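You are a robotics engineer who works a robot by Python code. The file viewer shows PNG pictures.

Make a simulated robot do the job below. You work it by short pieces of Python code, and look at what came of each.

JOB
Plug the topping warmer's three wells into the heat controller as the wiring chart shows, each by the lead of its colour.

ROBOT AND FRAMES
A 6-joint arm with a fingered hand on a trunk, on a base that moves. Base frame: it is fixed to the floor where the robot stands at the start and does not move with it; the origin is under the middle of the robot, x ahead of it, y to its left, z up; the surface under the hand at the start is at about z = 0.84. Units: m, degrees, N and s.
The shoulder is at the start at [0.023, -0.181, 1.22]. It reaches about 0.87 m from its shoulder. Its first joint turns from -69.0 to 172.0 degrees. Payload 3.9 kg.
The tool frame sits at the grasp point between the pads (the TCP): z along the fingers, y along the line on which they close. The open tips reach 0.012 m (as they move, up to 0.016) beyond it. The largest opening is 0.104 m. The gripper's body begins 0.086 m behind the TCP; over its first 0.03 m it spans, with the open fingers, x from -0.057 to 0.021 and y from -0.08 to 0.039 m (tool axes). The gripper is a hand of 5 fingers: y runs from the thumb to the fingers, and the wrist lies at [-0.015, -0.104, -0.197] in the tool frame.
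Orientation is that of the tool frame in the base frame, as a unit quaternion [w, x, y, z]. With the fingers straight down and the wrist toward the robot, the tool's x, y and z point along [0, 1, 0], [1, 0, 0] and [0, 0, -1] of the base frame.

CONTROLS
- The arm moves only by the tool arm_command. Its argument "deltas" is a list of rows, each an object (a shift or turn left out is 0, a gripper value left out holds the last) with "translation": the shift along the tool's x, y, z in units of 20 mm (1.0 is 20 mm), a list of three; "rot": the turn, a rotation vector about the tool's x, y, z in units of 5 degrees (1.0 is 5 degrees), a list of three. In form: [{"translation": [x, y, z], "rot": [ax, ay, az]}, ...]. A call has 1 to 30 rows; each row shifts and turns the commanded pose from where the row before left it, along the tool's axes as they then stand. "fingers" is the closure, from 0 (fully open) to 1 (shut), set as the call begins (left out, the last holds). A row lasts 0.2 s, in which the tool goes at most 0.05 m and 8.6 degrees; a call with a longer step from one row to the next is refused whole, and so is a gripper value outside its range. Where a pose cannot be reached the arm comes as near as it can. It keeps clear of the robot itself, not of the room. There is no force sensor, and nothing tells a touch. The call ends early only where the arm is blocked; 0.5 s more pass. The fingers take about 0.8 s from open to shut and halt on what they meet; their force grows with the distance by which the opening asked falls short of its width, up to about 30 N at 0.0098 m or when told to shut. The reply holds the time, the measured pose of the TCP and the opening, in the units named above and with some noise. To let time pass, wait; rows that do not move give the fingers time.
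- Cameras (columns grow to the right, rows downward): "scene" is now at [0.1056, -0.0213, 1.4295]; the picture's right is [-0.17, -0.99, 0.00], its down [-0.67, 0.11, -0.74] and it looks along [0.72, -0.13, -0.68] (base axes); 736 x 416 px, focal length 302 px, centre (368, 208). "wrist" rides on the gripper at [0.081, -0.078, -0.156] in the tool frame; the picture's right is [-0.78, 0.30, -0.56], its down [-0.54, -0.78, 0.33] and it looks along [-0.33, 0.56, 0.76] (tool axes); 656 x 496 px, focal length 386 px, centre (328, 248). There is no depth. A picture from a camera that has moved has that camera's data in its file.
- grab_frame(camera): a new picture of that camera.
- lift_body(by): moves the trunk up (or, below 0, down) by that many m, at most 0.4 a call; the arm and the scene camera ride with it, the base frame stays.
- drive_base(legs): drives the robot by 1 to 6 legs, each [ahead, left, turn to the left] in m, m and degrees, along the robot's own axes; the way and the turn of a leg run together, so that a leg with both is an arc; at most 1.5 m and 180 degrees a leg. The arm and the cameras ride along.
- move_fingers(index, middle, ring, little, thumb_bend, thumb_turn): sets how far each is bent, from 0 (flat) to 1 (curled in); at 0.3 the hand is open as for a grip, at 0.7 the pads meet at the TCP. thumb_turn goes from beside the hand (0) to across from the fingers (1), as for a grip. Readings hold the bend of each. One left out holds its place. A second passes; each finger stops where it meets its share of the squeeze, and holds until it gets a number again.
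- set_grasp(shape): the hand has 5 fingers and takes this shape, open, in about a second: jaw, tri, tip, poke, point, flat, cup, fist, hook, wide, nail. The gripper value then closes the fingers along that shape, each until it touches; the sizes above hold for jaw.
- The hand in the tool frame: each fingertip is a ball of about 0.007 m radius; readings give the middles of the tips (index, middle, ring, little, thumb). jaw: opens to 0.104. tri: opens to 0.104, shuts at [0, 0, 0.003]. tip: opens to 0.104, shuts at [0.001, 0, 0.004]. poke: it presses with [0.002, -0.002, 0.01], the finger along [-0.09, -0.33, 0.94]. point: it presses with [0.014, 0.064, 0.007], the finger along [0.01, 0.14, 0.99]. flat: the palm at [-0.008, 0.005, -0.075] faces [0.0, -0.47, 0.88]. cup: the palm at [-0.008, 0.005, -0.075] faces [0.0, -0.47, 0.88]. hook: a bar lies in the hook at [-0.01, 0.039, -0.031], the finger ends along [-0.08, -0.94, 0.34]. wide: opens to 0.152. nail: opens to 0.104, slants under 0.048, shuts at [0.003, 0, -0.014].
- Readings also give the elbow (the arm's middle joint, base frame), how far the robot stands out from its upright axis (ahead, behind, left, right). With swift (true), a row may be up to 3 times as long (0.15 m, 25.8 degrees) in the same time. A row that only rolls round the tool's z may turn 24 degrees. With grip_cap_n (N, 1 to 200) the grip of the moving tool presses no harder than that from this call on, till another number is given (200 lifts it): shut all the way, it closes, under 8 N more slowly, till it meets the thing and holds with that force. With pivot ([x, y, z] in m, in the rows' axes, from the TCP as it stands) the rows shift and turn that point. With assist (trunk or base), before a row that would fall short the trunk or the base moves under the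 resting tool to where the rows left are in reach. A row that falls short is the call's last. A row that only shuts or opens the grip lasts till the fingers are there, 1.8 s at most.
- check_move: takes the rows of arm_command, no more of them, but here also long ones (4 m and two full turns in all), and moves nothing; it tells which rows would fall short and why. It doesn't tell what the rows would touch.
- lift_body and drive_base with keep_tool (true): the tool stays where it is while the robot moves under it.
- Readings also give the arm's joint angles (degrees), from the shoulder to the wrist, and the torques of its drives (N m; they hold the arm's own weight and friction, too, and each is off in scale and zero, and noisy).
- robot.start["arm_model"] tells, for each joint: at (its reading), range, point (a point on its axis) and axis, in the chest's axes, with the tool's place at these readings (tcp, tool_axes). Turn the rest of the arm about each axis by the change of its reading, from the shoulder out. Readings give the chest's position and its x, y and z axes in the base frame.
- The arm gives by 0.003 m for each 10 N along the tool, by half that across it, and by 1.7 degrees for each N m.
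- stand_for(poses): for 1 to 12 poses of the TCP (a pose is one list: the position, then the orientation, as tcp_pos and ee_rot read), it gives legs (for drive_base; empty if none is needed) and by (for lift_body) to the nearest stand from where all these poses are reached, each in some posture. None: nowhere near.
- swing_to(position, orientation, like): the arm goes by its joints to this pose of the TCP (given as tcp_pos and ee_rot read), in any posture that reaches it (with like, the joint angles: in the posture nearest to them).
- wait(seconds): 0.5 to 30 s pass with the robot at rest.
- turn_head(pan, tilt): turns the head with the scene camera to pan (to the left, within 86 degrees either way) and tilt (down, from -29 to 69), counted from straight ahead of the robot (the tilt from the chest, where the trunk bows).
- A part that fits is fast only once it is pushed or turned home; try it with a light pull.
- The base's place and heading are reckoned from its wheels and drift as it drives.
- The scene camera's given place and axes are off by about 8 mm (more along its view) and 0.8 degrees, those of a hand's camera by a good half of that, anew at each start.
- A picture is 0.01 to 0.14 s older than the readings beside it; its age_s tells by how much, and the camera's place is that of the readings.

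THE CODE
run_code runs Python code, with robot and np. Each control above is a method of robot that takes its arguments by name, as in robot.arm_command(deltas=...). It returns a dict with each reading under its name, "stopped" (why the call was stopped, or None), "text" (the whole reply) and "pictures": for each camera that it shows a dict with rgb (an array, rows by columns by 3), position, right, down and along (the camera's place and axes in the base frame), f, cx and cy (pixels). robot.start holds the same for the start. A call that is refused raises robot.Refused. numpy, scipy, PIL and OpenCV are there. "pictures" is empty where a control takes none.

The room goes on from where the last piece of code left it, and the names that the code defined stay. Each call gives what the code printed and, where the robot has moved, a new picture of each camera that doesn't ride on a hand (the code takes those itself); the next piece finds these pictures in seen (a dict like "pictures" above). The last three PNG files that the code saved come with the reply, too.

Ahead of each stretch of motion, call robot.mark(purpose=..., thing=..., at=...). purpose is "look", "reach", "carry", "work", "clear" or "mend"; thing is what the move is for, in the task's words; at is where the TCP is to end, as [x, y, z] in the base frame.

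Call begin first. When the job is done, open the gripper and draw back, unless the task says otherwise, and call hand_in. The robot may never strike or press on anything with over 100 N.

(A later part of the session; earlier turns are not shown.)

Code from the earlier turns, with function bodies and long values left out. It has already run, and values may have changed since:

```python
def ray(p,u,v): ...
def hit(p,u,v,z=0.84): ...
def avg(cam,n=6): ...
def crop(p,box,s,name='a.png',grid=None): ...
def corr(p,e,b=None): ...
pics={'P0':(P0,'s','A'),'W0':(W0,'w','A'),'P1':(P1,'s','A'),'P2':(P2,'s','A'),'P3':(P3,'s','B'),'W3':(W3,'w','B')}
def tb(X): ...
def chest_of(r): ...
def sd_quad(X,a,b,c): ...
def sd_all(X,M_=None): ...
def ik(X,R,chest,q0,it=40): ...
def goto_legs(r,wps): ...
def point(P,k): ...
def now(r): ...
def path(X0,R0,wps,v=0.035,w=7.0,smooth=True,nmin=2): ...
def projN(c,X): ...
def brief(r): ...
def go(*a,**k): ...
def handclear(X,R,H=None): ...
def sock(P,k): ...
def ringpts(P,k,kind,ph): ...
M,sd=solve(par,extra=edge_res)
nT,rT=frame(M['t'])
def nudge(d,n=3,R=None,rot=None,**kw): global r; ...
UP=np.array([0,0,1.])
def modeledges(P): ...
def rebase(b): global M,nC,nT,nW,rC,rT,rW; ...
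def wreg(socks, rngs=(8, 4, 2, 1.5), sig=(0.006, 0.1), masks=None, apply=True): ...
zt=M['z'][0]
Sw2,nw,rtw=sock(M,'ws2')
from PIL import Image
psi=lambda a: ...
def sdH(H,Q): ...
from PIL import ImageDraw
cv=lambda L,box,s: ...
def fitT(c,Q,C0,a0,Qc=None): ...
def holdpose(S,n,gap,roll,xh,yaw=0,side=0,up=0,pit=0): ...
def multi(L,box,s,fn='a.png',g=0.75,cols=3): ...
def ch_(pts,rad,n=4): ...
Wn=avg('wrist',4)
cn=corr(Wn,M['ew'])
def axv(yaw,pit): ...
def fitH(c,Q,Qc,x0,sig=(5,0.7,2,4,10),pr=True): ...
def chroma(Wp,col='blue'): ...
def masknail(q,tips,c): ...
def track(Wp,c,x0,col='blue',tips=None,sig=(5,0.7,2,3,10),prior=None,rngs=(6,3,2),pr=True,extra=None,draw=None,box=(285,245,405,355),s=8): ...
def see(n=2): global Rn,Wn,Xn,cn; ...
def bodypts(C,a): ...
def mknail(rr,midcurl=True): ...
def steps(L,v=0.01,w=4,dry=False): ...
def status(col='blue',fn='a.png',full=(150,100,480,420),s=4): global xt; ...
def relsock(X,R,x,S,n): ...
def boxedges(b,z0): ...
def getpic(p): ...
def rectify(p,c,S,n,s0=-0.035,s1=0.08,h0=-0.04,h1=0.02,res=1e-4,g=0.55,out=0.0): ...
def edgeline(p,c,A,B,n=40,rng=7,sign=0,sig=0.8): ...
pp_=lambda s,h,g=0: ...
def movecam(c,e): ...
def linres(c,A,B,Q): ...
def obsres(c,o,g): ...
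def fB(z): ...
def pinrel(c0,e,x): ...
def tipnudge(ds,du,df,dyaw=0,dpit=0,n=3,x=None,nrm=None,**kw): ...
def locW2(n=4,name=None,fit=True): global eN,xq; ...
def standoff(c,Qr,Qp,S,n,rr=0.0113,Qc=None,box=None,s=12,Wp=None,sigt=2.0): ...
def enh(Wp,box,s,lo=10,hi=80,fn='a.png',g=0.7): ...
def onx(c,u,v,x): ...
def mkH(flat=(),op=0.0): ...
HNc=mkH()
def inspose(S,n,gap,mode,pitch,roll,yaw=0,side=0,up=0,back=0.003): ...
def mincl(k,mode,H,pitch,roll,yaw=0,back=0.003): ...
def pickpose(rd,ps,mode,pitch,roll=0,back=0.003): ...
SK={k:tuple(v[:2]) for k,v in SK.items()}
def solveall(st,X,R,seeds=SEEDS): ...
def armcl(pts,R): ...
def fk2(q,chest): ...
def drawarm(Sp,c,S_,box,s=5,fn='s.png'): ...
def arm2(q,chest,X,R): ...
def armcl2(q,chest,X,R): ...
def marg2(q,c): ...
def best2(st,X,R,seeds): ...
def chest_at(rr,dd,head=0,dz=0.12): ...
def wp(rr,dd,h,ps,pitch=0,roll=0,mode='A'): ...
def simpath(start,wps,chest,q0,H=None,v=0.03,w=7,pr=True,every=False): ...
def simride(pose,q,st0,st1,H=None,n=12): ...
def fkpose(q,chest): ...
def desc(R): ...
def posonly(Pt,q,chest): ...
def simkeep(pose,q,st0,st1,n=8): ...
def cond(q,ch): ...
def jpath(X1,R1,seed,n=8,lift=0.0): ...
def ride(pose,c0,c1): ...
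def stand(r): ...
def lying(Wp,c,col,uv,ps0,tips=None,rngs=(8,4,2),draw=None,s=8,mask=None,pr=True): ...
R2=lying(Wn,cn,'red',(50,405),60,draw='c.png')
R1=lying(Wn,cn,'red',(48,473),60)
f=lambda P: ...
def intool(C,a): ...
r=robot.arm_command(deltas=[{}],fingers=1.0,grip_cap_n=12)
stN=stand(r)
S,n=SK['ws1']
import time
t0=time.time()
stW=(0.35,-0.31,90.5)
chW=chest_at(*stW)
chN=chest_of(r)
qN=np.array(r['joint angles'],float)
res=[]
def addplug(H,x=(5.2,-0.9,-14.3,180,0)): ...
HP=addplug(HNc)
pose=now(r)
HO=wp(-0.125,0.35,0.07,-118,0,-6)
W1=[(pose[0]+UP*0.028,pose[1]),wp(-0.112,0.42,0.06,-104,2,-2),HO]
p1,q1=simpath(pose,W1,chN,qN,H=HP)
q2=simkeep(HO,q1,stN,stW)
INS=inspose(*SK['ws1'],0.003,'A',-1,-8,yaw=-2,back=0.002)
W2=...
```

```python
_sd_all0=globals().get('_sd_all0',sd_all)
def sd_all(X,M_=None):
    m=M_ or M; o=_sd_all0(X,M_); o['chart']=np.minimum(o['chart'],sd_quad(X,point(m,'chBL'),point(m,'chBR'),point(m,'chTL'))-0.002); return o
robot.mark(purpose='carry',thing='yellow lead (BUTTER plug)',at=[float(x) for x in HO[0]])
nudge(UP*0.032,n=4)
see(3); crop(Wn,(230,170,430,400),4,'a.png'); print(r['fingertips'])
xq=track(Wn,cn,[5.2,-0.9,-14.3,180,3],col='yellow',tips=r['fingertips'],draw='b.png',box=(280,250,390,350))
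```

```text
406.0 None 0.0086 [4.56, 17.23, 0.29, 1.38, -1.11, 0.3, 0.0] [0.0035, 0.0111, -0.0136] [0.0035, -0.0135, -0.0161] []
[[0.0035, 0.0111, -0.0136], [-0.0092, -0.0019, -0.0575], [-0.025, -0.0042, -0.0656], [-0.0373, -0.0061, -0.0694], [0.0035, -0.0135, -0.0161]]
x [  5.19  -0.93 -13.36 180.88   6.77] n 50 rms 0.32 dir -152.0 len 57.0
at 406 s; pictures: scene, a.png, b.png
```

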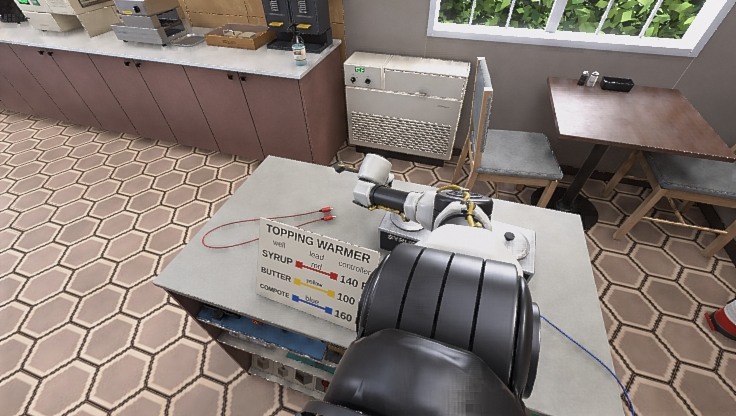

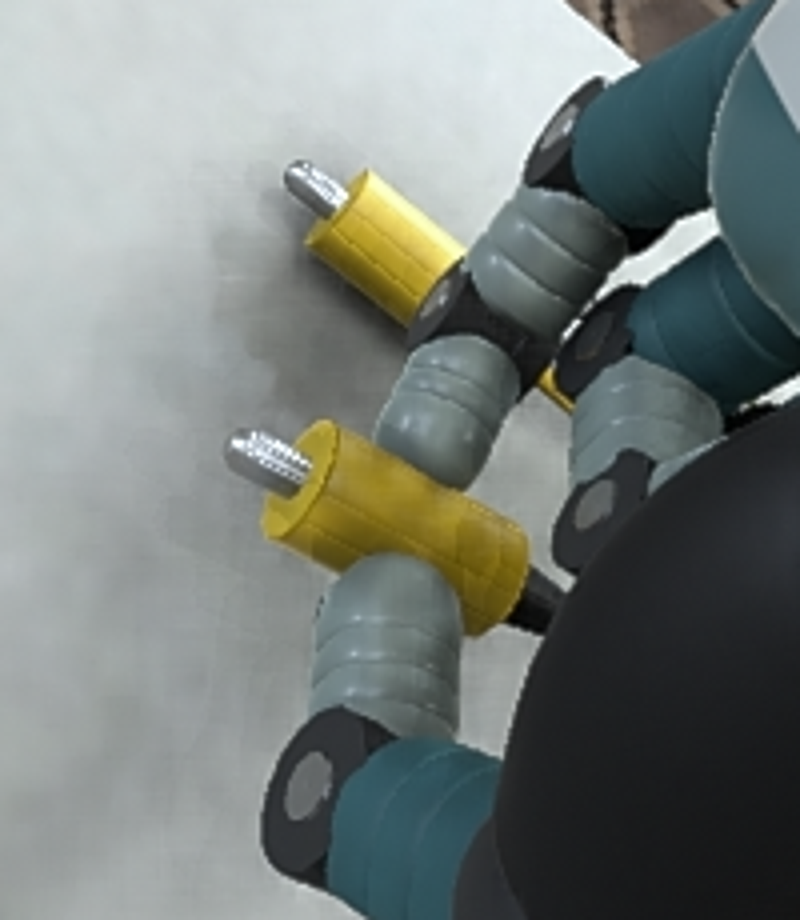

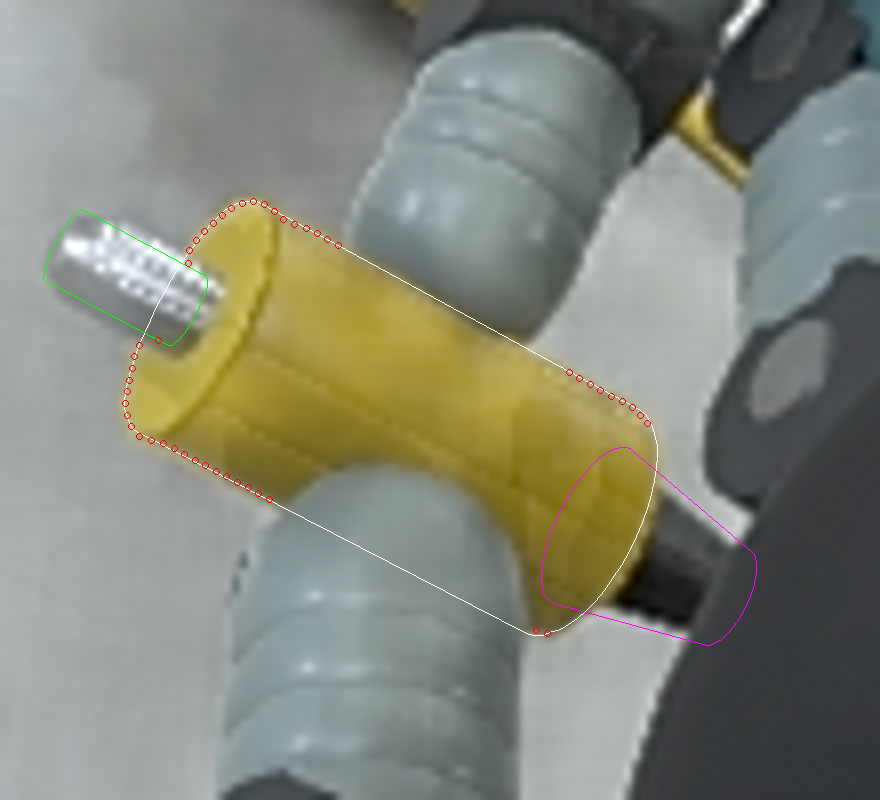

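```python
go(W1[1:],v=0.02,w=5)
see(2); print(r['fingertips'][0],r['fingertips'][4])
xq=track(Wn,cn,xq,col='yellow',tips=r['fingertips'])
crop(Wn,(0,0,656,496),1.5,'a.png')
legs,cend=goto_legs(r,[stW]); print(legs)
```

```text
rows 9 ikerr 0.0 arm (0.058, 'warmer', 'wrist', 0) hand (0.028, 'table', 'thumb', 0) 
 qmin [-33.  56.   0.  60.  25. -51.  76.] qmax [ -7.  74.   0.  90.  36. -46.  82.] dqmax 5.0
{'stopped': None, 'time_s': 408.3, 'tcp_pos': [0.5525, -0.3104, 0.9004], 'ee_rot': [-0.041, 0.781, -0.622, 0.032], 'opening': 0.0076, 'bend': [0.74, 1.0, 1.0, 1.0, 0.5, 1.0], 'joint angles': [-37.5, 77.6, 0.0, 91.6, 35.8, -43.9, 87.8], 'joint torques': [4.3, 13.61, 0.21, -0.05, -0.91, 0.13, -0.01], 'chest position': [1.2626, -0.1936, 1.3414]}
!! ["joints allow a turn about the tool's z of: [100.0, 0.0]"]
 err mm [-0.9  0.2  1.1] deg [0.05 0.05 0.  ]
[0.0043, 0.0106, -0.0137] [0.0033, -0.0139, -0.0145]
x [  5.17  -0.93 -12.75 179.11   4.23] n 48 rms 0.24 dir -149.1 len 56.4
[[-0.20669750074049137, -0.0022141820088085093, 4.032102124553944]]
at 408 s; pictures: scene, a.png
```

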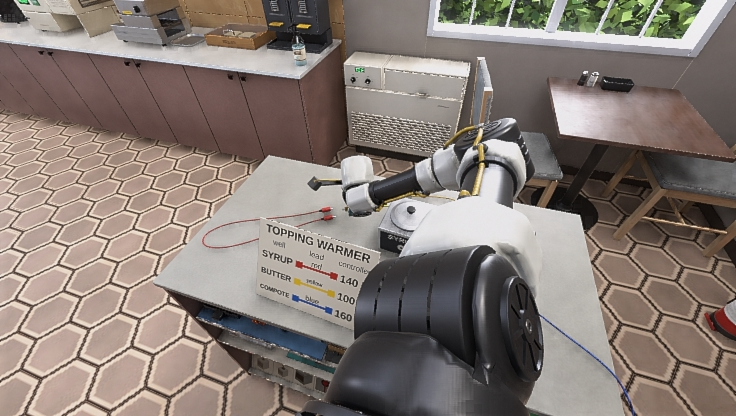

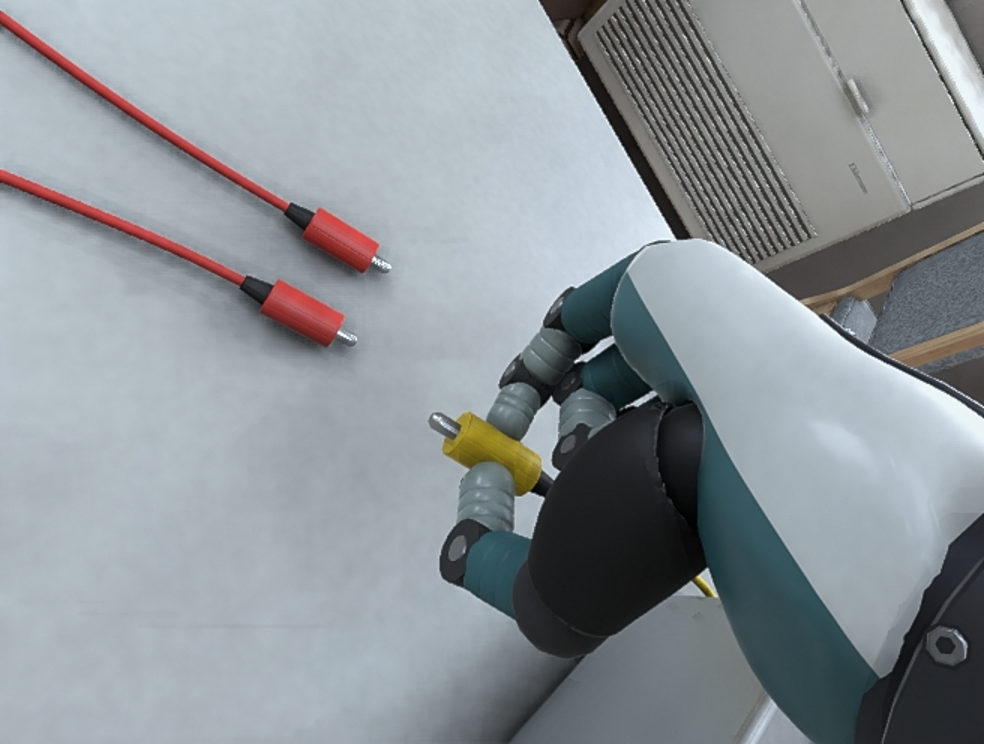

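```python
r=robot.drive_base(legs=legs,keep_tool=True); brief(r); print(stand(r),r['fingertips'][0],r['fingertips'][4])
see(2); xq=track(Wn,cn,xq,col='yellow',tips=r['fingertips']); crop(Wn,(0,0,656,496),1.5,'a.png')
S0=avg('scene',3); crop(S0,(150,100,550,350),3.5,'s.png')
```

```text
{'stopped': None, 'time_s': 412.9, 'tcp_pos': [0.5549, -0.3153, 0.8998], 'ee_rot': [-0.043, 0.784, -0.619, 0.03], 'opening': 0.0078, 'bend': [0.75, 1.0, 1.0, 1.0, 0.5, 1.0], 'joint angles': [37.2, 37.8, 0.0, 38.3, 9.6, -57.9, 39.8], 'joint torques': [11.41, 11.36, 0.18, 4.38, -1.27, 0.54, 0.06], 'chest position': [1.3175, 0.0067, 1.3418]}
(np.float64(0.355), np.float64(-0.306), np.float64(90.7)) [0.0033, 0.0102, -0.0136] [0.0033, -0.0139, -0.0145]
x [  4.72  -0.86 -12.55 176.55   4.97] n 49 rms 0.31 dir -147.1 len 56.9
at 413 s; pictures: scene, a.png, s.png
```

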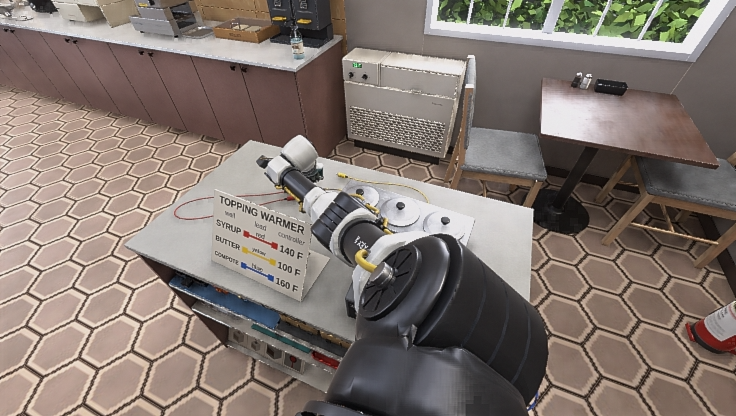

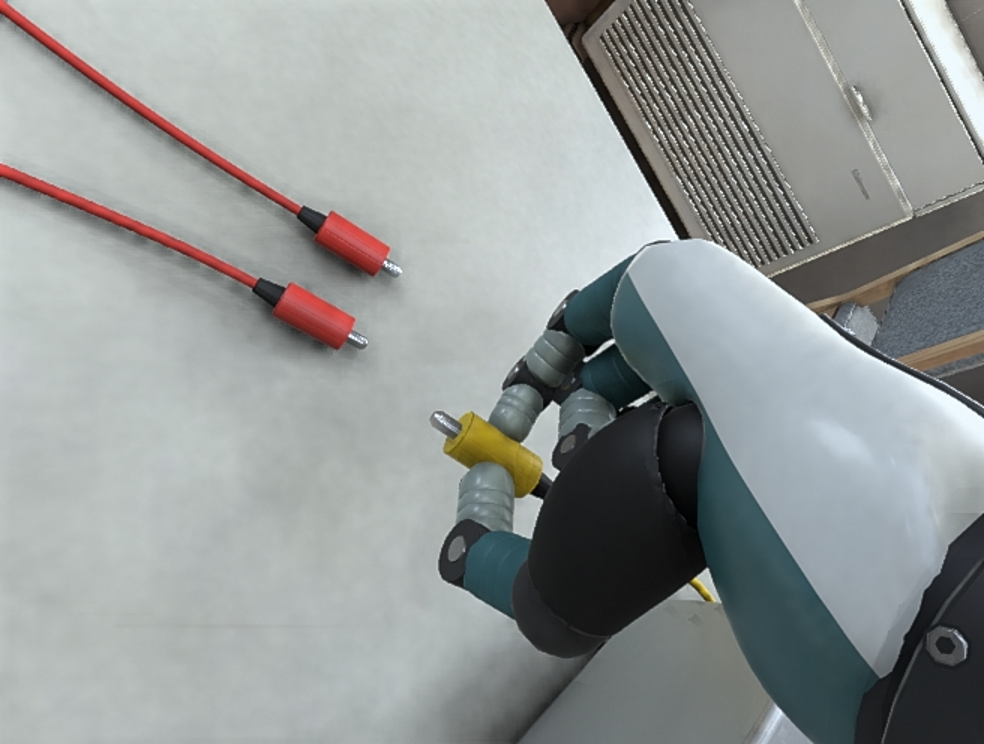

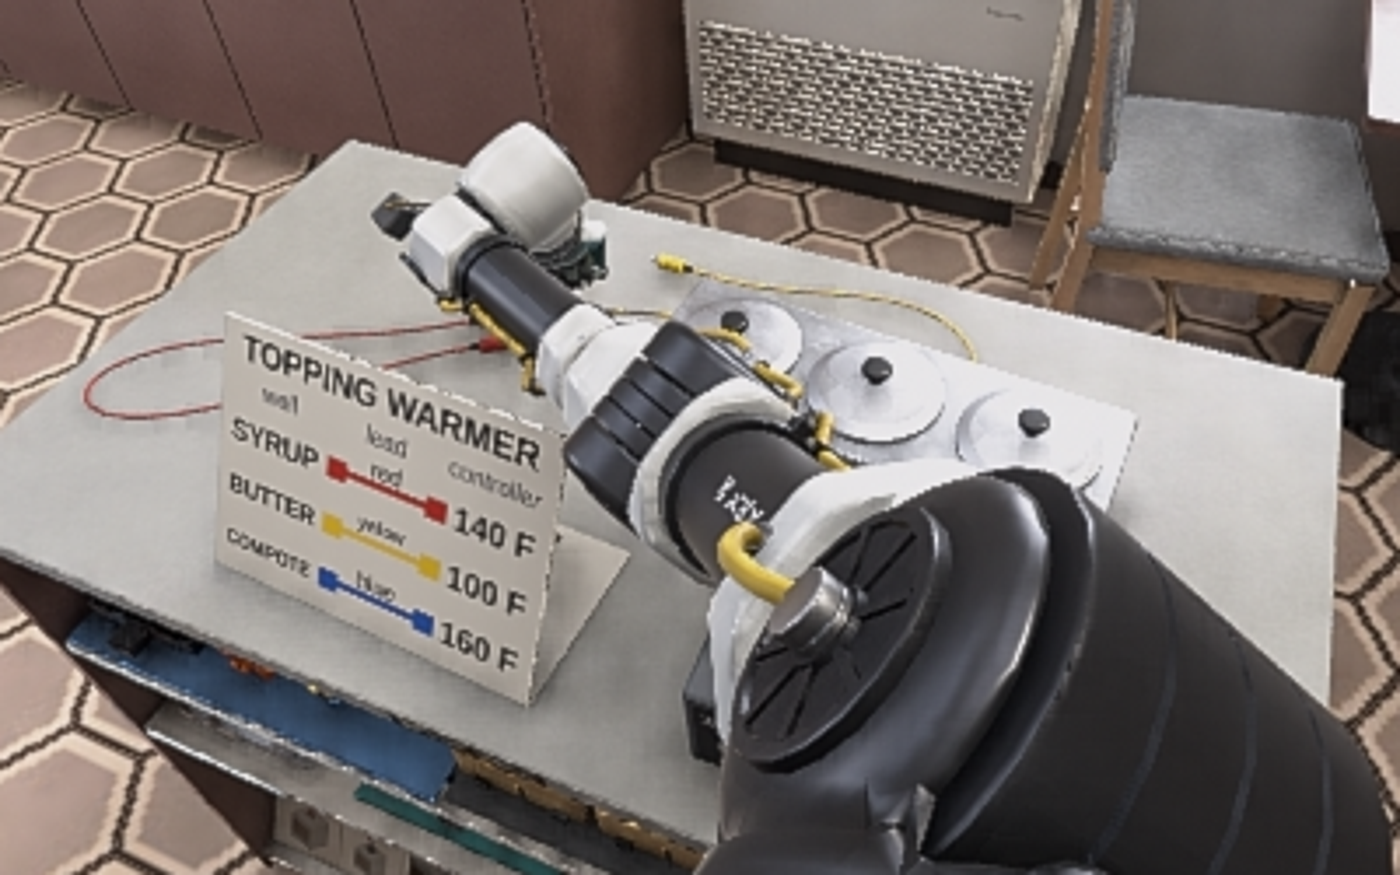

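```python
k0=corr(pics['T'][0],M['ew'])
def camat(X,R):
    c=dict(k0); c['position']=X+R@k0['position']
    for k in('right','down','along'): c[k]=R@k0[k]
    return c
W2=[wp(-0.115,0.305,.07,-165,0,-14),wp(-0.08,0.255,.07,-210,0,-16),wp(-0.02,0.228,.07,-250,0,-14),wp(0.04,0.222,.065,-290,0,-12),wp(0.085,0.228,.05,-330,0,-10),wp(0.12,0.24,.041,-350,0,-8),INS]
XX,RR=path(*now(r),W2,v=0.03,w=7)[:2]; ch=chest_of(r); q=np.array(r['joint angles'],float)
for i,(X,R) in enumerate(zip(XX,RR)):
    q,e,_=ik(X,R,ch,q,60); c=camat(X,R); h=handclear(X,R,HP); k=min(h,key=lambda k:h[k][1])
    Ss=np.array([SK[k_][0] for k_ in('ws0','ws1','ws2')])
    v_=(c['position']-Ss[1]); ang=np.degrees(np.arcsin(v_@nw/np.linalg.norm(v_)))
    print(i,tb(X).round(3),'psi %d'%psi(R[:,0]),q.round().astype(int),(k,h[k]),armcl2(q,ch,X,R),projN(c,Ss).round().astype(int).tolist(),'view %.0f'%ang)
```

```text
0 [-0.126  0.348] psi -118 [ 40  37   0  34   9 -56  39] ('index', ('table', 62)) (0.044, 'chart', 'fore') [[396, 731], [516, 957], [631, 1174]] view 6
1 [-0.125  0.346] psi -121 [ 39  38   0  35  11 -56  36] ('index', ('table', 62)) (0.045, 'chart', 'fore') [[381, 737], [496, 983], [609, 1226]] view 6
2 [-0.124  0.341] psi -126 [ 38  38   0  37  15 -57  29] ('index', ('table', 62)) (0.047, 'chart', 'fore') [[352, 748], [452, 1034], [558, 1335]] view 7
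3 [-0.122  0.336] psi -133 [ 37  39   0  39  20 -58  22] ('camera', ('chart', 61)) (0.05, 'chart', 'fore') [[313, 756], [388, 1094], [474, 1483]] view 8
4 [-0.12  0.33] psi -139 [ 36  40   0  41  24 -59  14] ('camera', ('chart', 57)) (0.054, 'chart', 'fore') [[275, 757], [314, 1148], [365, 1643]] view 9
5 [-0.118  0.325] psi -146 [ 36  41   0  41  29 -60   6] ('camera', ('chart', 54)) (0.058, 'chart', 'fore') [[237, 753], [232, 1192], [225, 1811]] view 10
6 [-0.116  0.318] psi -153 [ 36  41   0  42  33 -61  -2] ('camera', ('chart', 52)) (0.062, 'chart', 'fore') [[201, 742], [143, 1224], [51, 1981]] view 11
7 [-0.113  0.312] psi -159 [ 37  42   0  41  36 -63 -10] ('camera', ('chart', 51)) (0.066, 'chart', 'fore') [[168, 726], [49, 1240], [-161, 2143]] view 11
8 [-0.111  0.306] psi -166 [ 37  42   0  41  39 -65 -18] ('camera', ('chart', 51)) (0.069, 'chart', 'fore') [[139, 707], [-48, 1245], [-416, 2306]] view 12
9 [-0.107  0.299] psi -173 [ 36  43   0  43  42 -67 -24] ('camera', ('chart', 48)) (0.07, 'chart', 'fore') [[113, 688], [-150, 1251], [-757, 2553]] view 13
10 [-0.103  0.291] psi -179 [ 34  43   0  45  45 -69 -30] ('camera', ('chart', 46)) (0.072, 'chart', 'fore') [[92, 663], [-248, 1234], [-1171, 2785]] view 14
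11 [-0.098  0.284] psi 173 [ 33  44   0  48  48 -71 -36] ('thumb', ('warmer', 44)) (0.074, 'chart', 'fore') [[77, 635], [-338, 1195], [-1651, 2968]] view 14
12 [-0.093  0.276] psi 166 [ 31  44   0  50  50 -73 -41] ('thumb', ('warmer', 39)) (0.075, 'chart', 'fore') [[66, 606], [-416, 1135], [-2163, 3056]] view 15
13 [-0.087  0.269] psi 159 [ 30  45   0  52  53 -76 -47] ('thumb', ('warmer', 35)) (0.077, 'chart', 'fore') [[59, 576], [-478, 1057], [-2645, 2998]] view 15
14 [-0.081  0.262] psi 153 [ 29  45   0  54  55 -78 -52] ('thumb', ('warmer', 31)) (0.079, 'chart', 'fore') [[56, 547], [-523, 965], [-3014, 2765]] view 15
15 [-0.075  0.256] psi 146 [ 27  45   0  56  57 -80 -58] ('thumb', ('warmer', 27)) (0.081, 'chart', 'fore') [[55, 519], [-556, 868], [-3346, 2465]] view 15
16 [-0.067  0.25 ] psi 139 [ 25  46   0  58  60 -82 -63] ('thumb', ('warmer', 22)) (0.084, 'chart', 'fore') [[60, 490], [-564, 763], [-3480, 2036]] view 15
17 [-0.057  0.245] psi 132 [ 23  47   0  61  63 -84 -68] ('thumb', ('warmer', 17)) (0.086, 'chart', 'fore') [[72, 463], [-540, 652], [-3254, 1489]] view 14
18 [-0.047  0.241] psi 126 [ 21  49   0  63  66 -86 -73] ('thumb', ('warmer', 13)) (0.089, 'chart', 'fore') [[88, 438], [-494, 545], [-2810, 970]] view 13
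19 [-0.036  0.236] psi 119 [ 19  50   0  66  68 -88 -78] ('index', ('chart', 11)) (0.091, 'chart', 'fore') [[105, 417], [-435, 449], [-2309, 559]] view 11
20 [-0.026  0.233] psi 112 [ 17  51   0  68  71 -89 -83] ('index', ('chart', 6)) (0.089, 'chart', 'j7') [[122, 399], [-370, 365], [-1846, 264]] view 9
21 [-0.016  0.23 ] psi 105 [ 15  51   0  69  72 -91 -89] ('index', ('chart', 3)) (0.088, 'chart', 'j7') [[136, 385], [-304, 295], [-1435, 64]] view 7
22 [-0.006  0.228] psi 99 [ 14  52   0  70  73 -94 -95] ('index', ('chart', 1)) (0.086, 'chart', 'j7') [[152, 375], [-236, 239], [-1088, -60]] view 5
23 [0.004 0.226] psi 92 [  12   53    0   71   74  -96 -100] ('index', ('chart', 0)) (0.084, 'chart', 'j7') [[166, 368], [-169, 196], [-810, -134]] view 3
24 [0.014 0.225] psi 85 [  11   53    0   73   75  -97 -106] ('index', ('chart', 0)) (0.081, 'chart', 'j7') [[180, 364], [-107, 163], [-586, -174]] view 0
25 [0.024 0.224] psi 79 [  10   54    0   74   75  -99 -111] ('index', ('chart', 2)) (0.079, 'chart', 'j7') [[192, 363], [-49, 139], [-406, -192]] view -2
26 [0.033 0.224] psi 72 [   8   54    0   75   75 -101 -117] ('palm', ('chart', 9)) (0.076, 'chart', 'j7') [[201, 363], [3, 122], [-258, -197]] view -5
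27 [0.042 0.223] psi 65 [   7   54    0   76   74 -103 -123] ('palm', ('chart', 7)) (0.074, 'chart', 'j7') [[208, 364], [51, 110], [-136, -191]] view -7
28 [0.049 0.223] psi 58 [   7   54    0   77   73 -105 -129] ('palm', ('chart', 4)) (0.07, 'chart', 'j7') [[212, 365], [92, 102], [-36, -179]] view -8
29 [0.056 0.223] psi 52 [   6   53    0   78   71 -107 -134] ('palm', ('chart', 3)) (0.066, 'chart', 'j7') [[214, 367], [130, 97], [47, -165]] view -10
30 [0.063 0.223] psi 45 [   5   53    0   79   69 -109 -140] ('palm', ('chart', 8)) (0.062, 'chart', 'j7') [[216, 369], [165, 96], [119, -146]] view -11
31 [0.071 0.224] psi 38 [   4   53    0   80   67 -110 -146] ('palm', ('chart', 17)) (0.056, 'chart', 'bracket') [[217, 373], [198, 99], [183, -124]] view -12
32 [0.079 0.226] psi 31 [   2   53    0   81   65 -111 -152] ('thumb', ('warmer', 18)) (0.049, 'chart', 'bracket') [[217, 380], [229, 107], [239, -98]] view -12
33 [0.088 0.229] psi 25 [   0   53    0   83   62 -111 -159] ('thumb', ('warmer', 17)) (0.041, 'chart', 'bracket') [[218, 390], [259, 120], [287, -66]] view -13
34 [0.099 0.232] psi 18 [  -2   53    0   84   60 -111 -165] ('thumb', ('warmer', 15)) (0.033, 'chart', 'bracket') [[215, 406], [285, 138], [329, -32]] view -14
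35 [0.113 0.236] psi 11 [  -6   54    0   86   59 -110 -170] ('pin', ('warmer', 10)) (0.026, 'chart', 'bracket') [[207, 431], [305, 164], [363, 6]] view -14
36 [0.135 0.239] psi 8 [ -13   59    0   90   64 -105 -171] ('little', ('ctrl', 2)) (0.028, 'chart', 'bracket') [[187, 491], [308, 201], [376, 39]] view -16
37 [0.16  0.239] psi 6 [ -23   66    0   95   71  -97 -169] ('little', ('ctrl', 1)) (0.043, 'chart', 'bracket') [[149, 577], [296, 245], [374, 69]] view -17
38 [0.174 0.239] psi 6 [ -30   71    0   97   76  -90 -168] ('little', ('ctrl', 1)) (0.054, 'chart', 'bracket') [[122, 632], [286, 272], [371, 87]] view -18
at 413 s; pictures: none, as the robot has not moved
```

```python
u=projN(cn,np.array([R1[0],R2[0]]))
lying(Wn,cn,'red',u[0],57); lying(Wn,cn,'red',u[1],57)
robot.mark(purpose='carry',thing='yellow lead (BUTTER plug)',at=[float(x) for x in INS[0]])
Wa=[W2[0],W2[1],wp(-0.058,0.245,.07,-228,0,-15)]
go(Wa,v=0.02,w=6)
see(4); print(r['fingertips'][0],r['fingertips'][4]); xq=track(Wn,cn,xq,col='yellow',tips=r['fingertips'])
def overlay(Wp,c,fn='a.png',s=2,box=(0,0,656,496),g=0.75,MM=None):
    MM=MM or M; Pn,T=modeledges(MM); ok=(Pn-c['position'])@c['along']>0.03
    im=Image.fromarray((255*(Wp['rgb']/255.)**g).astype(np.uint8)).crop(box).resize((int((box[2]-box[0])*s),int((box[3]-box[1])*s)),Image.BICUBIC); d=ImageDraw.Draw(im)
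    for u,v in (projN(c,Pn[ok])-np.array(box[:2])+.5)*s: d.ellipse([u-2,v-2,u+2,v+2],fill='red')
    ph=np.linspace(0,2*np.pi,40)
    for k in ('ws0','ws1','ws2','cs0','cs2'):
        P=ringpts(MM,k,'o',ph)
        if ((P-c['position'])@c['along']).min()>0.03: d.line([tuple(x) for x in (projN(c,P)-np.array(box[:2])+.5)*s],fill='cyan')
    im.save(fn)
overlay(Wn,cn)
```

```text
red tb [-0.1999  0.3459] psi 56.8 n 76 rms 0.36
red tb [-0.2205  0.3772] psi 56.9 n 70 rms 0.52
rows 21 ikerr 0.1 arm (0.073, 'chart', 'fore', 0) hand (0.01, 'chart', 'ring', 21) 
 qmin [ 25.  37.   0.  34.   9. -84. -70.] qmax [ 40.  47.   0.  59.  63. -56.  39.] dqmax 7.0
{'stopped': None, 'time_s': 418.1, 'tcp_pos': [0.6666, -0.272, 0.8992], 'ee_rot': [-0.124, 0.951, 0.28, -0.037], 'opening': 0.0079, 'bend': [0.75, 1.0, 1.0, 1.0, 0.5, 1.0], 'joint angles': [22.3, 48.2, 0.0, 62.1, 63.9, -84.0, -68.3], 'joint torques': [9.1, 14.24, 0.19, 3.54, -0.3, 0.26, 0.0], 'chest position': [1.3175, 0.0071, 1.3418]}
!! ["joints allow a turn about the tool's z of: [190.0, -20.0]"]
 err mm [-0.6  3.2 -0.5] deg [-0.14 -0.02 -0.11]
[0.0033, 0.0102, -0.0136] [0.0033, -0.0139, -0.0145]
x [  4.25  -0.98 -12.2  177.31   3.7 ] n 49 rms 0.28 dir -147.2 len 56.3
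at 418 s; pictures: scene, a.png
```

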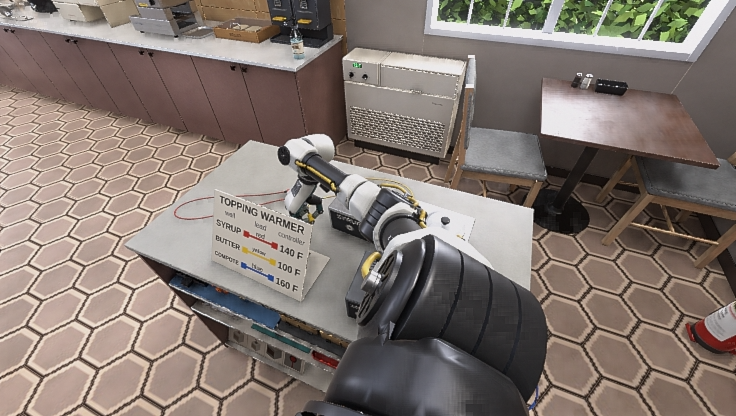

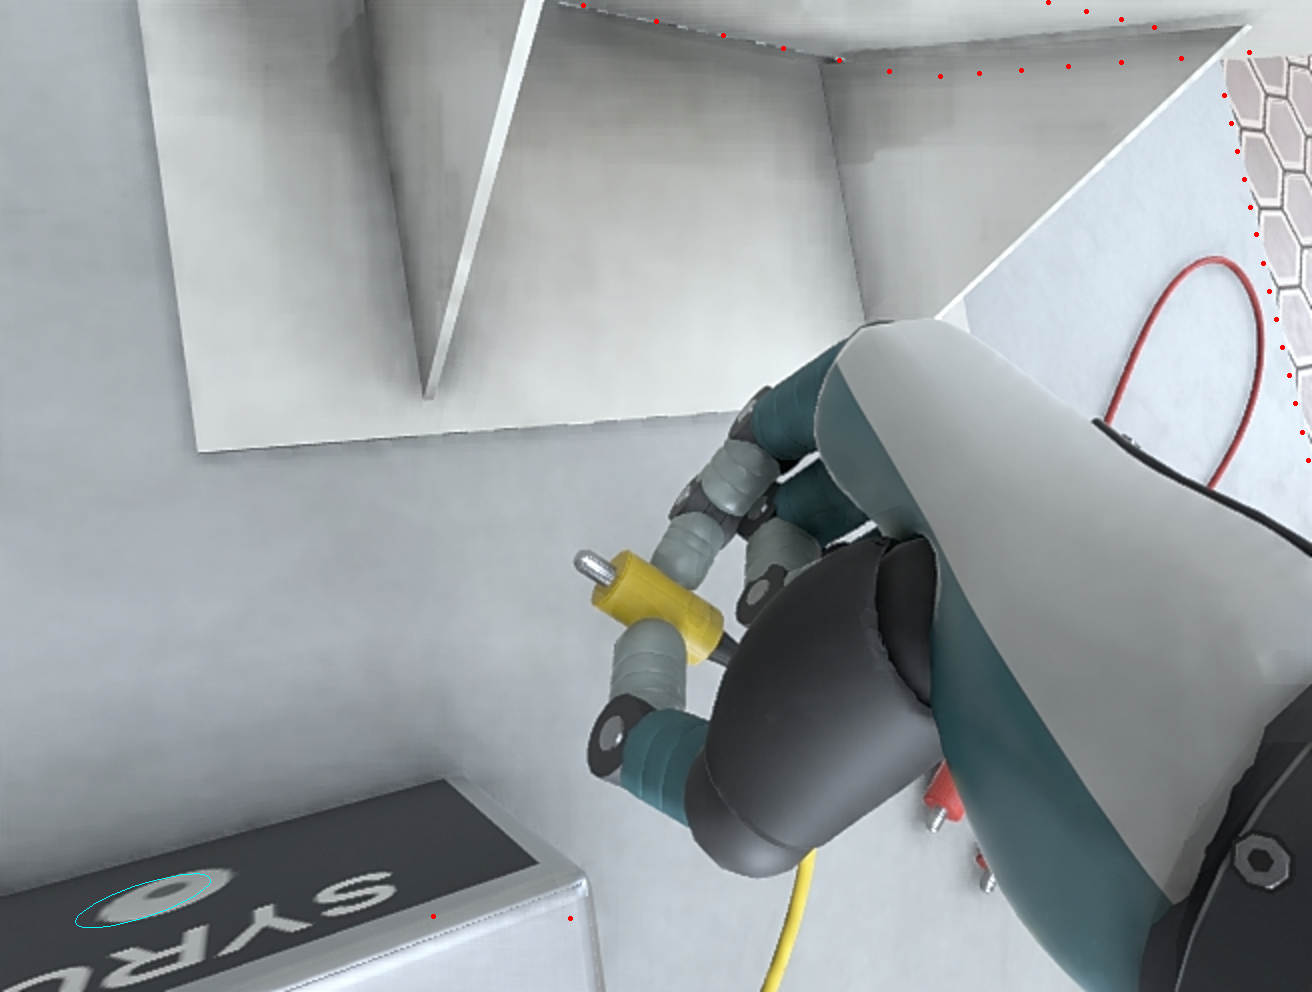

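```python
print(M['w'],M['ws'],M['k'],M['ring'],M['c'],M['cs'])
WA,cA=Wn,cn; xA=xq.copy()
dS=wreg(['ws0'],apply=False); print('in table',dS@rT*1000,-dS@nT*1000)
g0=hit(cn,428/2,398/2,zt+0.003); print('gusset tip',tb(g0),'corner',tb(hit(cn,198/2,452/2,zt+0.003)),tb(point(M,'chBR')))
g1=hit(cn,368/2,10/2,zt+0.003); print(tb(g1))
nrm=np.cross(g1-g0,UP); d=ray(cn,534/2,2/2); o=cn['position']; g2=o+d*((g0-o)@nrm)/(d@nrm); print(tb(g2),g2[2]-zt)
```

```text
[  0.7108  -0.0415 -19.3653   0.3856   0.1383   0.0919] [0.1249 0.0381] [0.1234] [0.0111 0.0031 0.0006] [  0.9426  -0.0194 -12.55     0.2167   0.1387   0.0929] [0.05   0.0381]
R corr [-4.29  0.65 -0.49  0.01 -0.    0.03] rms px 0.21 [('ws0', 'o', 26), ('ws0', 'h', 9)]
sockets seen at + [-1.3 -3.9  1.7]
in table -4.062410253980496 0.27811855441782185
gusset tip [-0.028   0.1767] corner [0.0319 0.1845] [0.0342 0.1827]
[-0.0329  0.0581]
[-0.0296  0.1367] 0.11657728772545928
at 418 s; pictures: a.png
```

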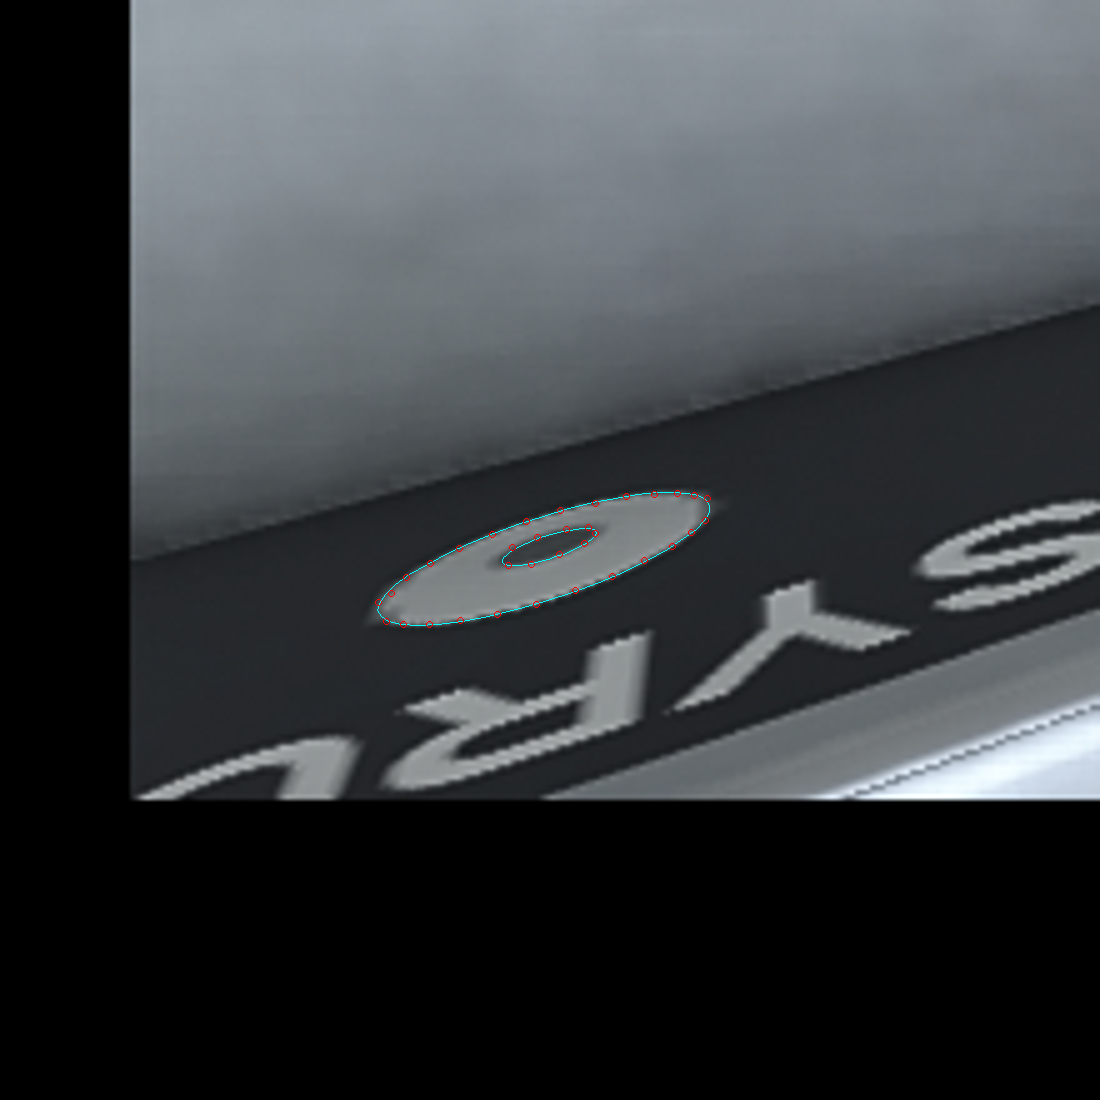

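```python
def refresh():
    global SK,nw,rtw
    SK={k:(sock(M,k)[0],sock(M,k)[1]) for k in ('ws0','ws1','ws2','cs0','cs1','cs2','cs3')}; nw=SK['ws1'][1]; rtw=np.cross(-nw,UP)
old=SK['ws0'][0].copy()
sh=rT*(-0.0038)-nT*0.0006
rebase(np.array([-sh[0],-sh[1],0])); refresh(); print((SK['ws0'][0]-old)*1000,sh*1000)
GUS=[tb(g0),tb(g1)]
def sd_all(X,M_=None):
    m=M_ or M; o=_sd_all0(X,M_); T=np.c_[(X-np.array([*M['t'][:2],0]))@rT,-(X-np.array([*M['t'][:2],0]))@nT,X[:,2]-zt]
    for dr in (0,-0.175):
        A=np.array([GUS[0][0]+dr,GUS[0][1]+(0.008 if dr else 0),0]); B=np.array([GUS[0][0]-0.002+dr,0.128+(0.008 if dr else 0),0.14]); t=np.clip((T-A)@(B-A)/((B-A)@(B-A)),0,1)
        dd=np.linalg.norm(T-A-t[:,None]*(B-A),axis=1); inside=(T[:,1]<A[1]+(B[1]-A[1])*T[:,2]/0.14)&(T[:,2]<0.14)&(T[:,1]>0.06)
        o['chart']=np.minimum(o['chart'],np.where(inside,np.abs(T[:,0]-A[0]),dd)-0.002)
    return o
HP=addplug(HNc,(4.3,-1,-12.2,177.3,1))
INS=inspose(*SK['ws1'],0.004,'A',-1,-8,yaw=-2,back=0.001)
Wb=[wp(-0.02,0.230,.07,-252,0,-14),wp(0.045,0.226,.065,-290,0,-12),wp(0.088,0.230,.05,-330,0,-10),wp(0.115,0.239,.042,-346,0,-8)]
p3,q3=simpath(now(r),Wb+[INS],chest_of(r),np.array(r['joint angles'],float),H=HP,v=0.02,w=6,every=True)
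```

```text
[-1.5672 -3.5134  0.    ] [-1.5672 -3.5134 -0.    ]
0 [-0.051  0.25 ] 0.057 [ 24  48   0  59  63 -84 -70] (0.09, 'chart', 'fore') (9, 'thumb', 'warmer') 0.0
1 [-0.049  0.248] 0.057 [ 23  48   0  60  64 -85 -72] (0.09, 'chart', 'fore') (9, 'thumb', 'warmer') 0.0
2 [-0.044  0.244] 0.057 [ 22  48   0  61  65 -86 -76] (0.091, 'chart', 'fore') (8, 'thumb', 'warmer') 0.0
3 [-0.037  0.24 ] 0.057 [ 21  49   0  63  67 -88 -80] (0.092, 'chart', 'fore') (8, 'thumb', 'warmer') 0.0
4 [-0.029  0.237] 0.057 [ 20  49   0  64  68 -90 -85] (0.093, 'chart', 'fore') (9, 'thumb', 'warmer') 0.0
5 [-0.021  0.234] 0.057 [ 19  50   0  66  69 -92 -89] (0.092, 'chart', 'j7') (10, 'thumb', 'warmer') 0.0
6 [-0.013  0.232] 0.057 [ 17  50   0  67  71 -94 -94] (0.09, 'chart', 'j7') (10, 'thumb', 'warmer') 0.0
7 [-0.003  0.23 ] 0.057 [ 16  51   0  68  72 -96 -99] (0.089, 'chart', 'j7') (10, 'thumb', 'warmer') 0.0
8 [0.008 0.229] 0.056 [  14   52    0   70   73  -97 -103] (0.088, 'chart', 'j7') (10, 'thumb', 'warmer') 0.0
9 [0.019 0.228] 0.055 [  12   53    0   71   74  -99 -108] (0.086, 'chart', 'j7') (9, 'thumb', 'warmer') 0.0
10 [0.029 0.228] 0.054 [  10   53    0   73   75 -100 -113] (0.085, 'chart', 'j7') (9, 'thumb', 'warmer') 0.0
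11 [0.038 0.228] 0.053 [   9   54    0   74   75 -101 -118] (0.083, 'chart', 'j7') (8, 'thumb', 'warmer') 0.0
12 [0.045 0.227] 0.052 [   8   54    0   75   74 -103 -123] (0.081, 'chart', 'j7') (9, 'thumb', 'warmer') 0.0
13 [0.052 0.227] 0.05 [   7   54    0   76   73 -105 -128] (0.077, 'chart', 'j7') (9, 'thumb', 'warmer') 0.0
14 [0.058 0.226] 0.048 [   7   53    0   76   72 -106 -133] (0.074, 'chart', 'j7') (11, 'thumb', 'warmer') 0.0
15 [0.064 0.226] 0.046 [   6   53    0   77   70 -108 -138] (0.07, 'chart', 'bracket') (13, 'thumb', 'warmer') 0.0
16 [0.069 0.226] 0.043 [   5   53    0   78   68 -109 -143] (0.063, 'chart', 'bracket') (14, 'thumb', 'warmer') 0.0
17 [0.075 0.227] 0.041 [   4   52    0   79   66 -110 -148] (0.057, 'chart', 'bracket') (15, 'thumb', 'warmer') 0.0
18 [0.082 0.228] 0.038 [   2   52    0   80   64 -111 -153] (0.05, 'chart', 'bracket') (15, 'thumb', 'warmer') 0.0
19 [0.09 0.23] 0.035 [   1   52    0   81   62 -112 -159] (0.043, 'chart', 'bracket') (15, 'thumb', 'warmer') 0.0
20 [0.1   0.233] 0.032 [  -1   52    0   82   60 -112 -164] (0.036, 'chart', 'bracket') (13, 'thumb', 'warmer') 0.0
21 [0.112 0.236] 0.029 [  -4   53    0   84   59 -111 -169] (0.029, 'chart', 'bracket') (11, 'pin', 'warmer') 0.0
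22 [0.127 0.239] 0.028 [  -9   56    0   87   62 -108 -170] (0.029, 'chart', 'bracket') (2, 'little', 'ctrl') 0.0
23 [0.146 0.239] 0.026 [ -16   61    0   91   66 -103 -170] (0.035, 'chart', 'bracket') (1, 'little', 'ctrl') 0.0
24 [0.164 0.239] 0.025 [ -23   66    0   95   71  -97 -169] (0.046, 'chart', 'bracket') (1, 'little', 'ctrl') 0.1
25 [0.174 0.239] 0.025 [ -28   70    0   96   74  -92 -168] (0.053, 'chart', 'bracket') (1, 'little', 'ctrl') 0.0
n 26 err 0.1 arm (0.029, 'chart', 'bracket', 21) hand (1, 'little', 'ctrl', 23) 
 qmin [ -28.   48.    0.   59.   59. -112. -170.] qmax [ 24.  70.   0.  96.  75. -84. -70.] dq 8.0 end [ -28.   70.    0.   96.   74.  -92. -168.]
at 418 s; pictures: none, as the robot has not moved
```

```python
Wb=[wp(-0.02,0.229,.07,-252,0,-15),wp(0.045,0.225,.065,-290,0,-15),wp(0.088,0.230,.05,-328,0,-14),wp(0.115,0.239,.042,-346,0,-11)]
p3,q3=simpath(now(r),Wb,chest_of(r),np.array(r['joint angles'],float),H=HP,v=0.02,w=7)
go(Wb,v=0.02,w=7)
see(4); print(r['fingertips'][0],r['fingertips'][4]); 
overlay(Wn,cn)
xq=track(Wn,cn,xq,col='yellow',tips=r['fingertips'],draw='b.png',box=(280,250,390,350))
```

```text
n 20 err 0.1 arm (0.032, 'chart', 'bracket', 19) hand (9, 'thumb', 'warmer', 0) 
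 qmin [  -8.   48.    0.   59.   62. -106. -167.] qmax [ 24.  56.   0.  88.  74. -84. -70.] dq 6.0 end [  -8.   56.    0.   88.   62. -106. -167.]
rows 19 ikerr 0.1 arm (0.045, 'chart', 'wrist', 19) hand (-0.027, 'ctrl', 'little', 18) 
 qmin [  -8.   48.    0.   59.   62. -106. -167.] qmax [ 24.  56.   0.  88.  74. -84. -70.] dqmax 6.0
{'stopped': None, 'time_s': 423.1, 'tcp_pos': [0.7234, -0.1175, 0.8707], 'ee_rot': [-0.025, 0.248, 0.964, -0.092], 'opening': 0.0083, 'bend': [0.75, 1.0, 1.0, 1.0, 0.5, 1.0], 'joint angles': [-8.7, 56.4, 0.0, 89.3, 62.4, -106.2, -165.5], 'joint torques': [4.4, 14.97, 0.14, 2.27, -0.69, -0.56, 0.03], 'chest position': [1.3174, 0.0097, 1.3414]}
!! ["joints allow a turn about the tool's z of: [100.0, 0.0]"]
 err mm [ 1.2  0.5 -0.8] deg [0.12 0.1  0.2 ]
[0.0033, 0.0102, -0.0136] [0.0033, -0.0141, -0.0149]
x [  2.27  -1.34 -11.87 167.99  16.81] n 49 rms 0.62 dir -145.8 len 59.4
at 423 s; pictures: scene, a.png, b.png
```

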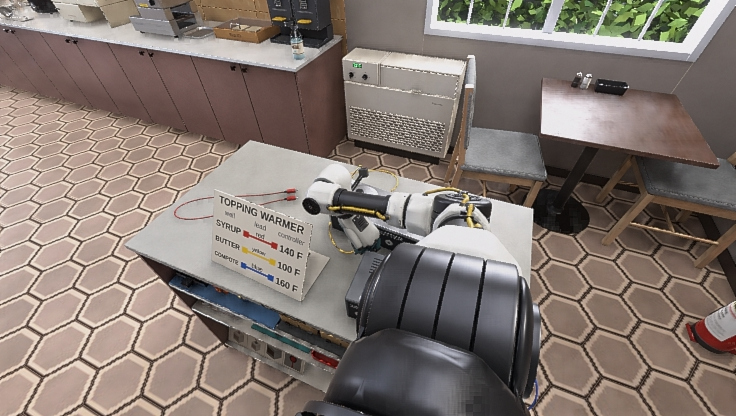

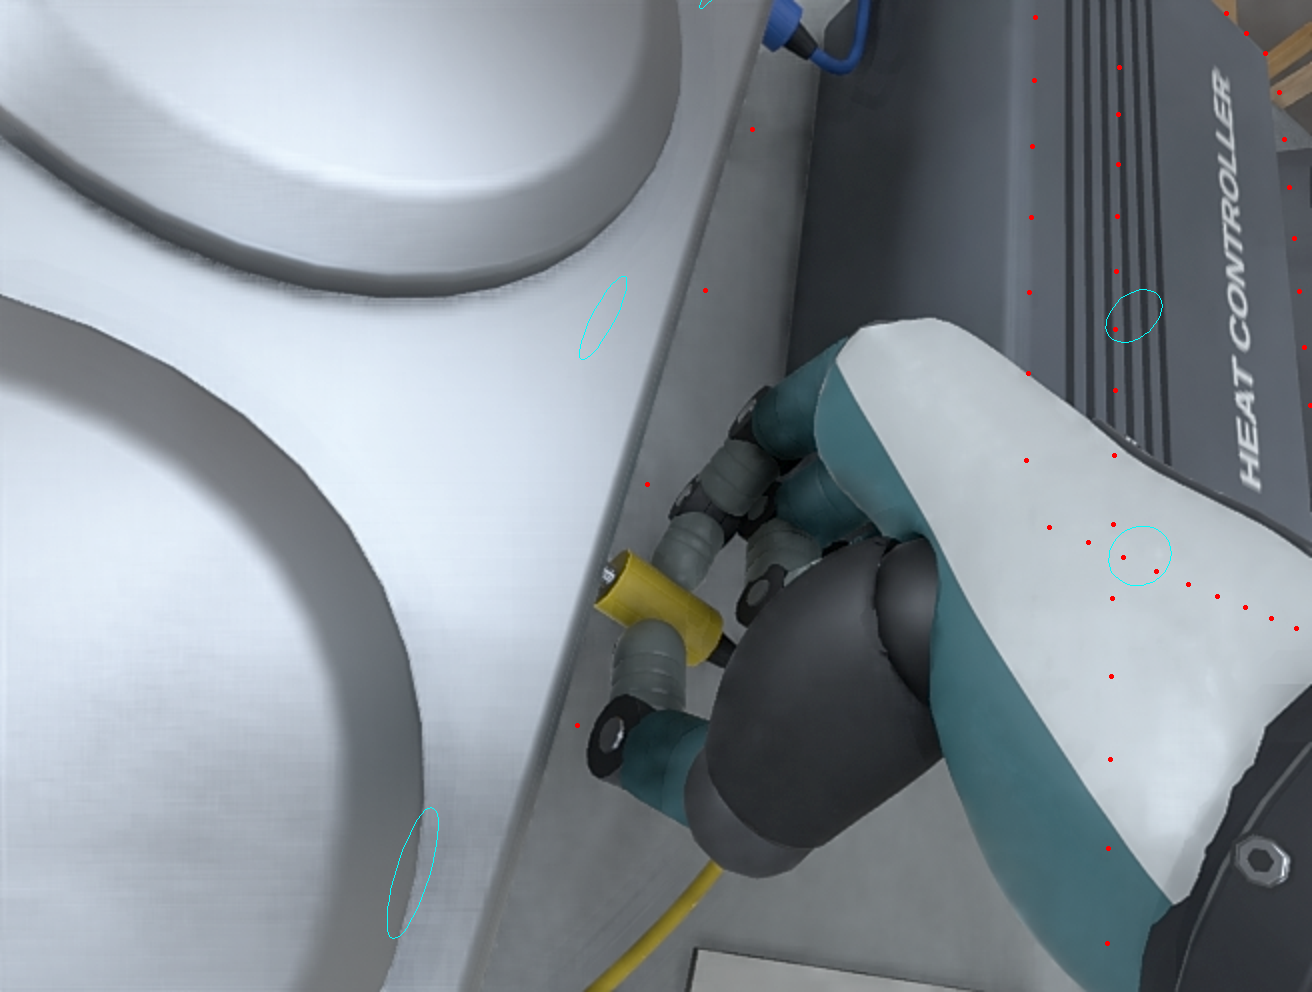

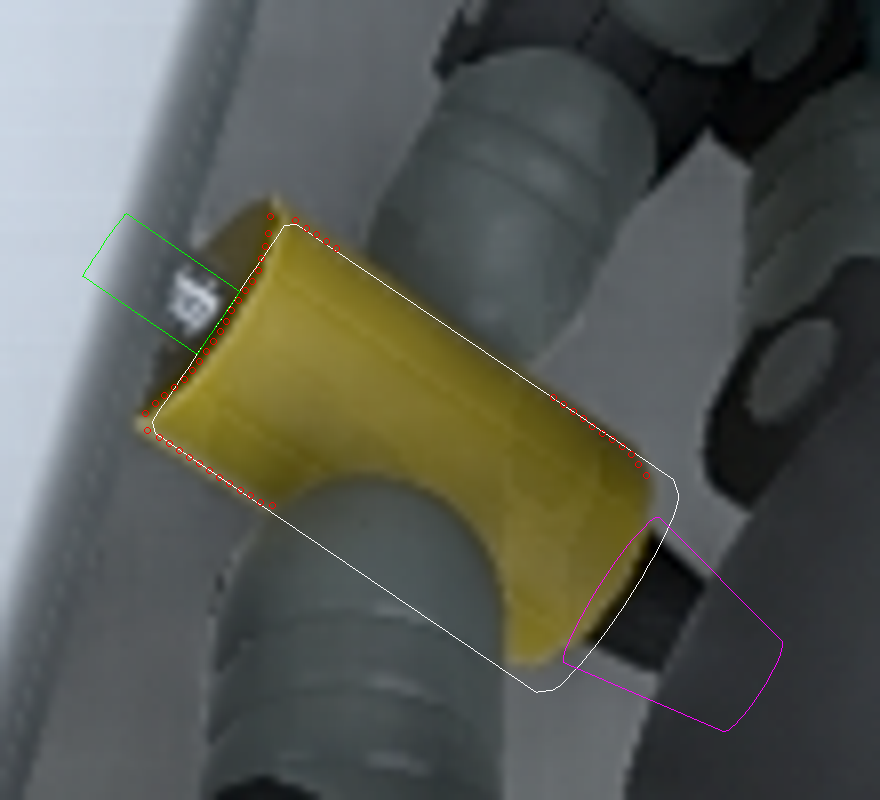

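```python
WB,cB=Wn,cn; xq=xA.copy()
def lidc(i,MM=None): k=point(MM or M,'k%d'%i); return k
def circ(C,rad,ph): return C+rad*(np.outer(np.cos(ph),rtw)+np.outer(np.sin(ph),-nw))
im=Image.fromarray(Wn['rgb']).crop((0,0,400,496)).resize((1000,1240),Image.BICUBIC); d=ImageDraw.Draw(im)
for i in (0,1):
    for hz,rad,col in((0.0919+0.004,0.054,'red'),(0.0919,0.054,'lime')):
        C=lidc(i).copy(); C[2]=zt+hz; P=circ(C,rad,np.linspace(0,2*np.pi,120)); ok=(P-cn['position'])@cn['along']>0.02
        for u,v in (projN(cn,P[ok])+.5)*2.5: d.ellipse([u-2,v-2,u+2,v+2],fill=col)
im.save('a.png')
```

```text
at 423 s; pictures: a.png
```

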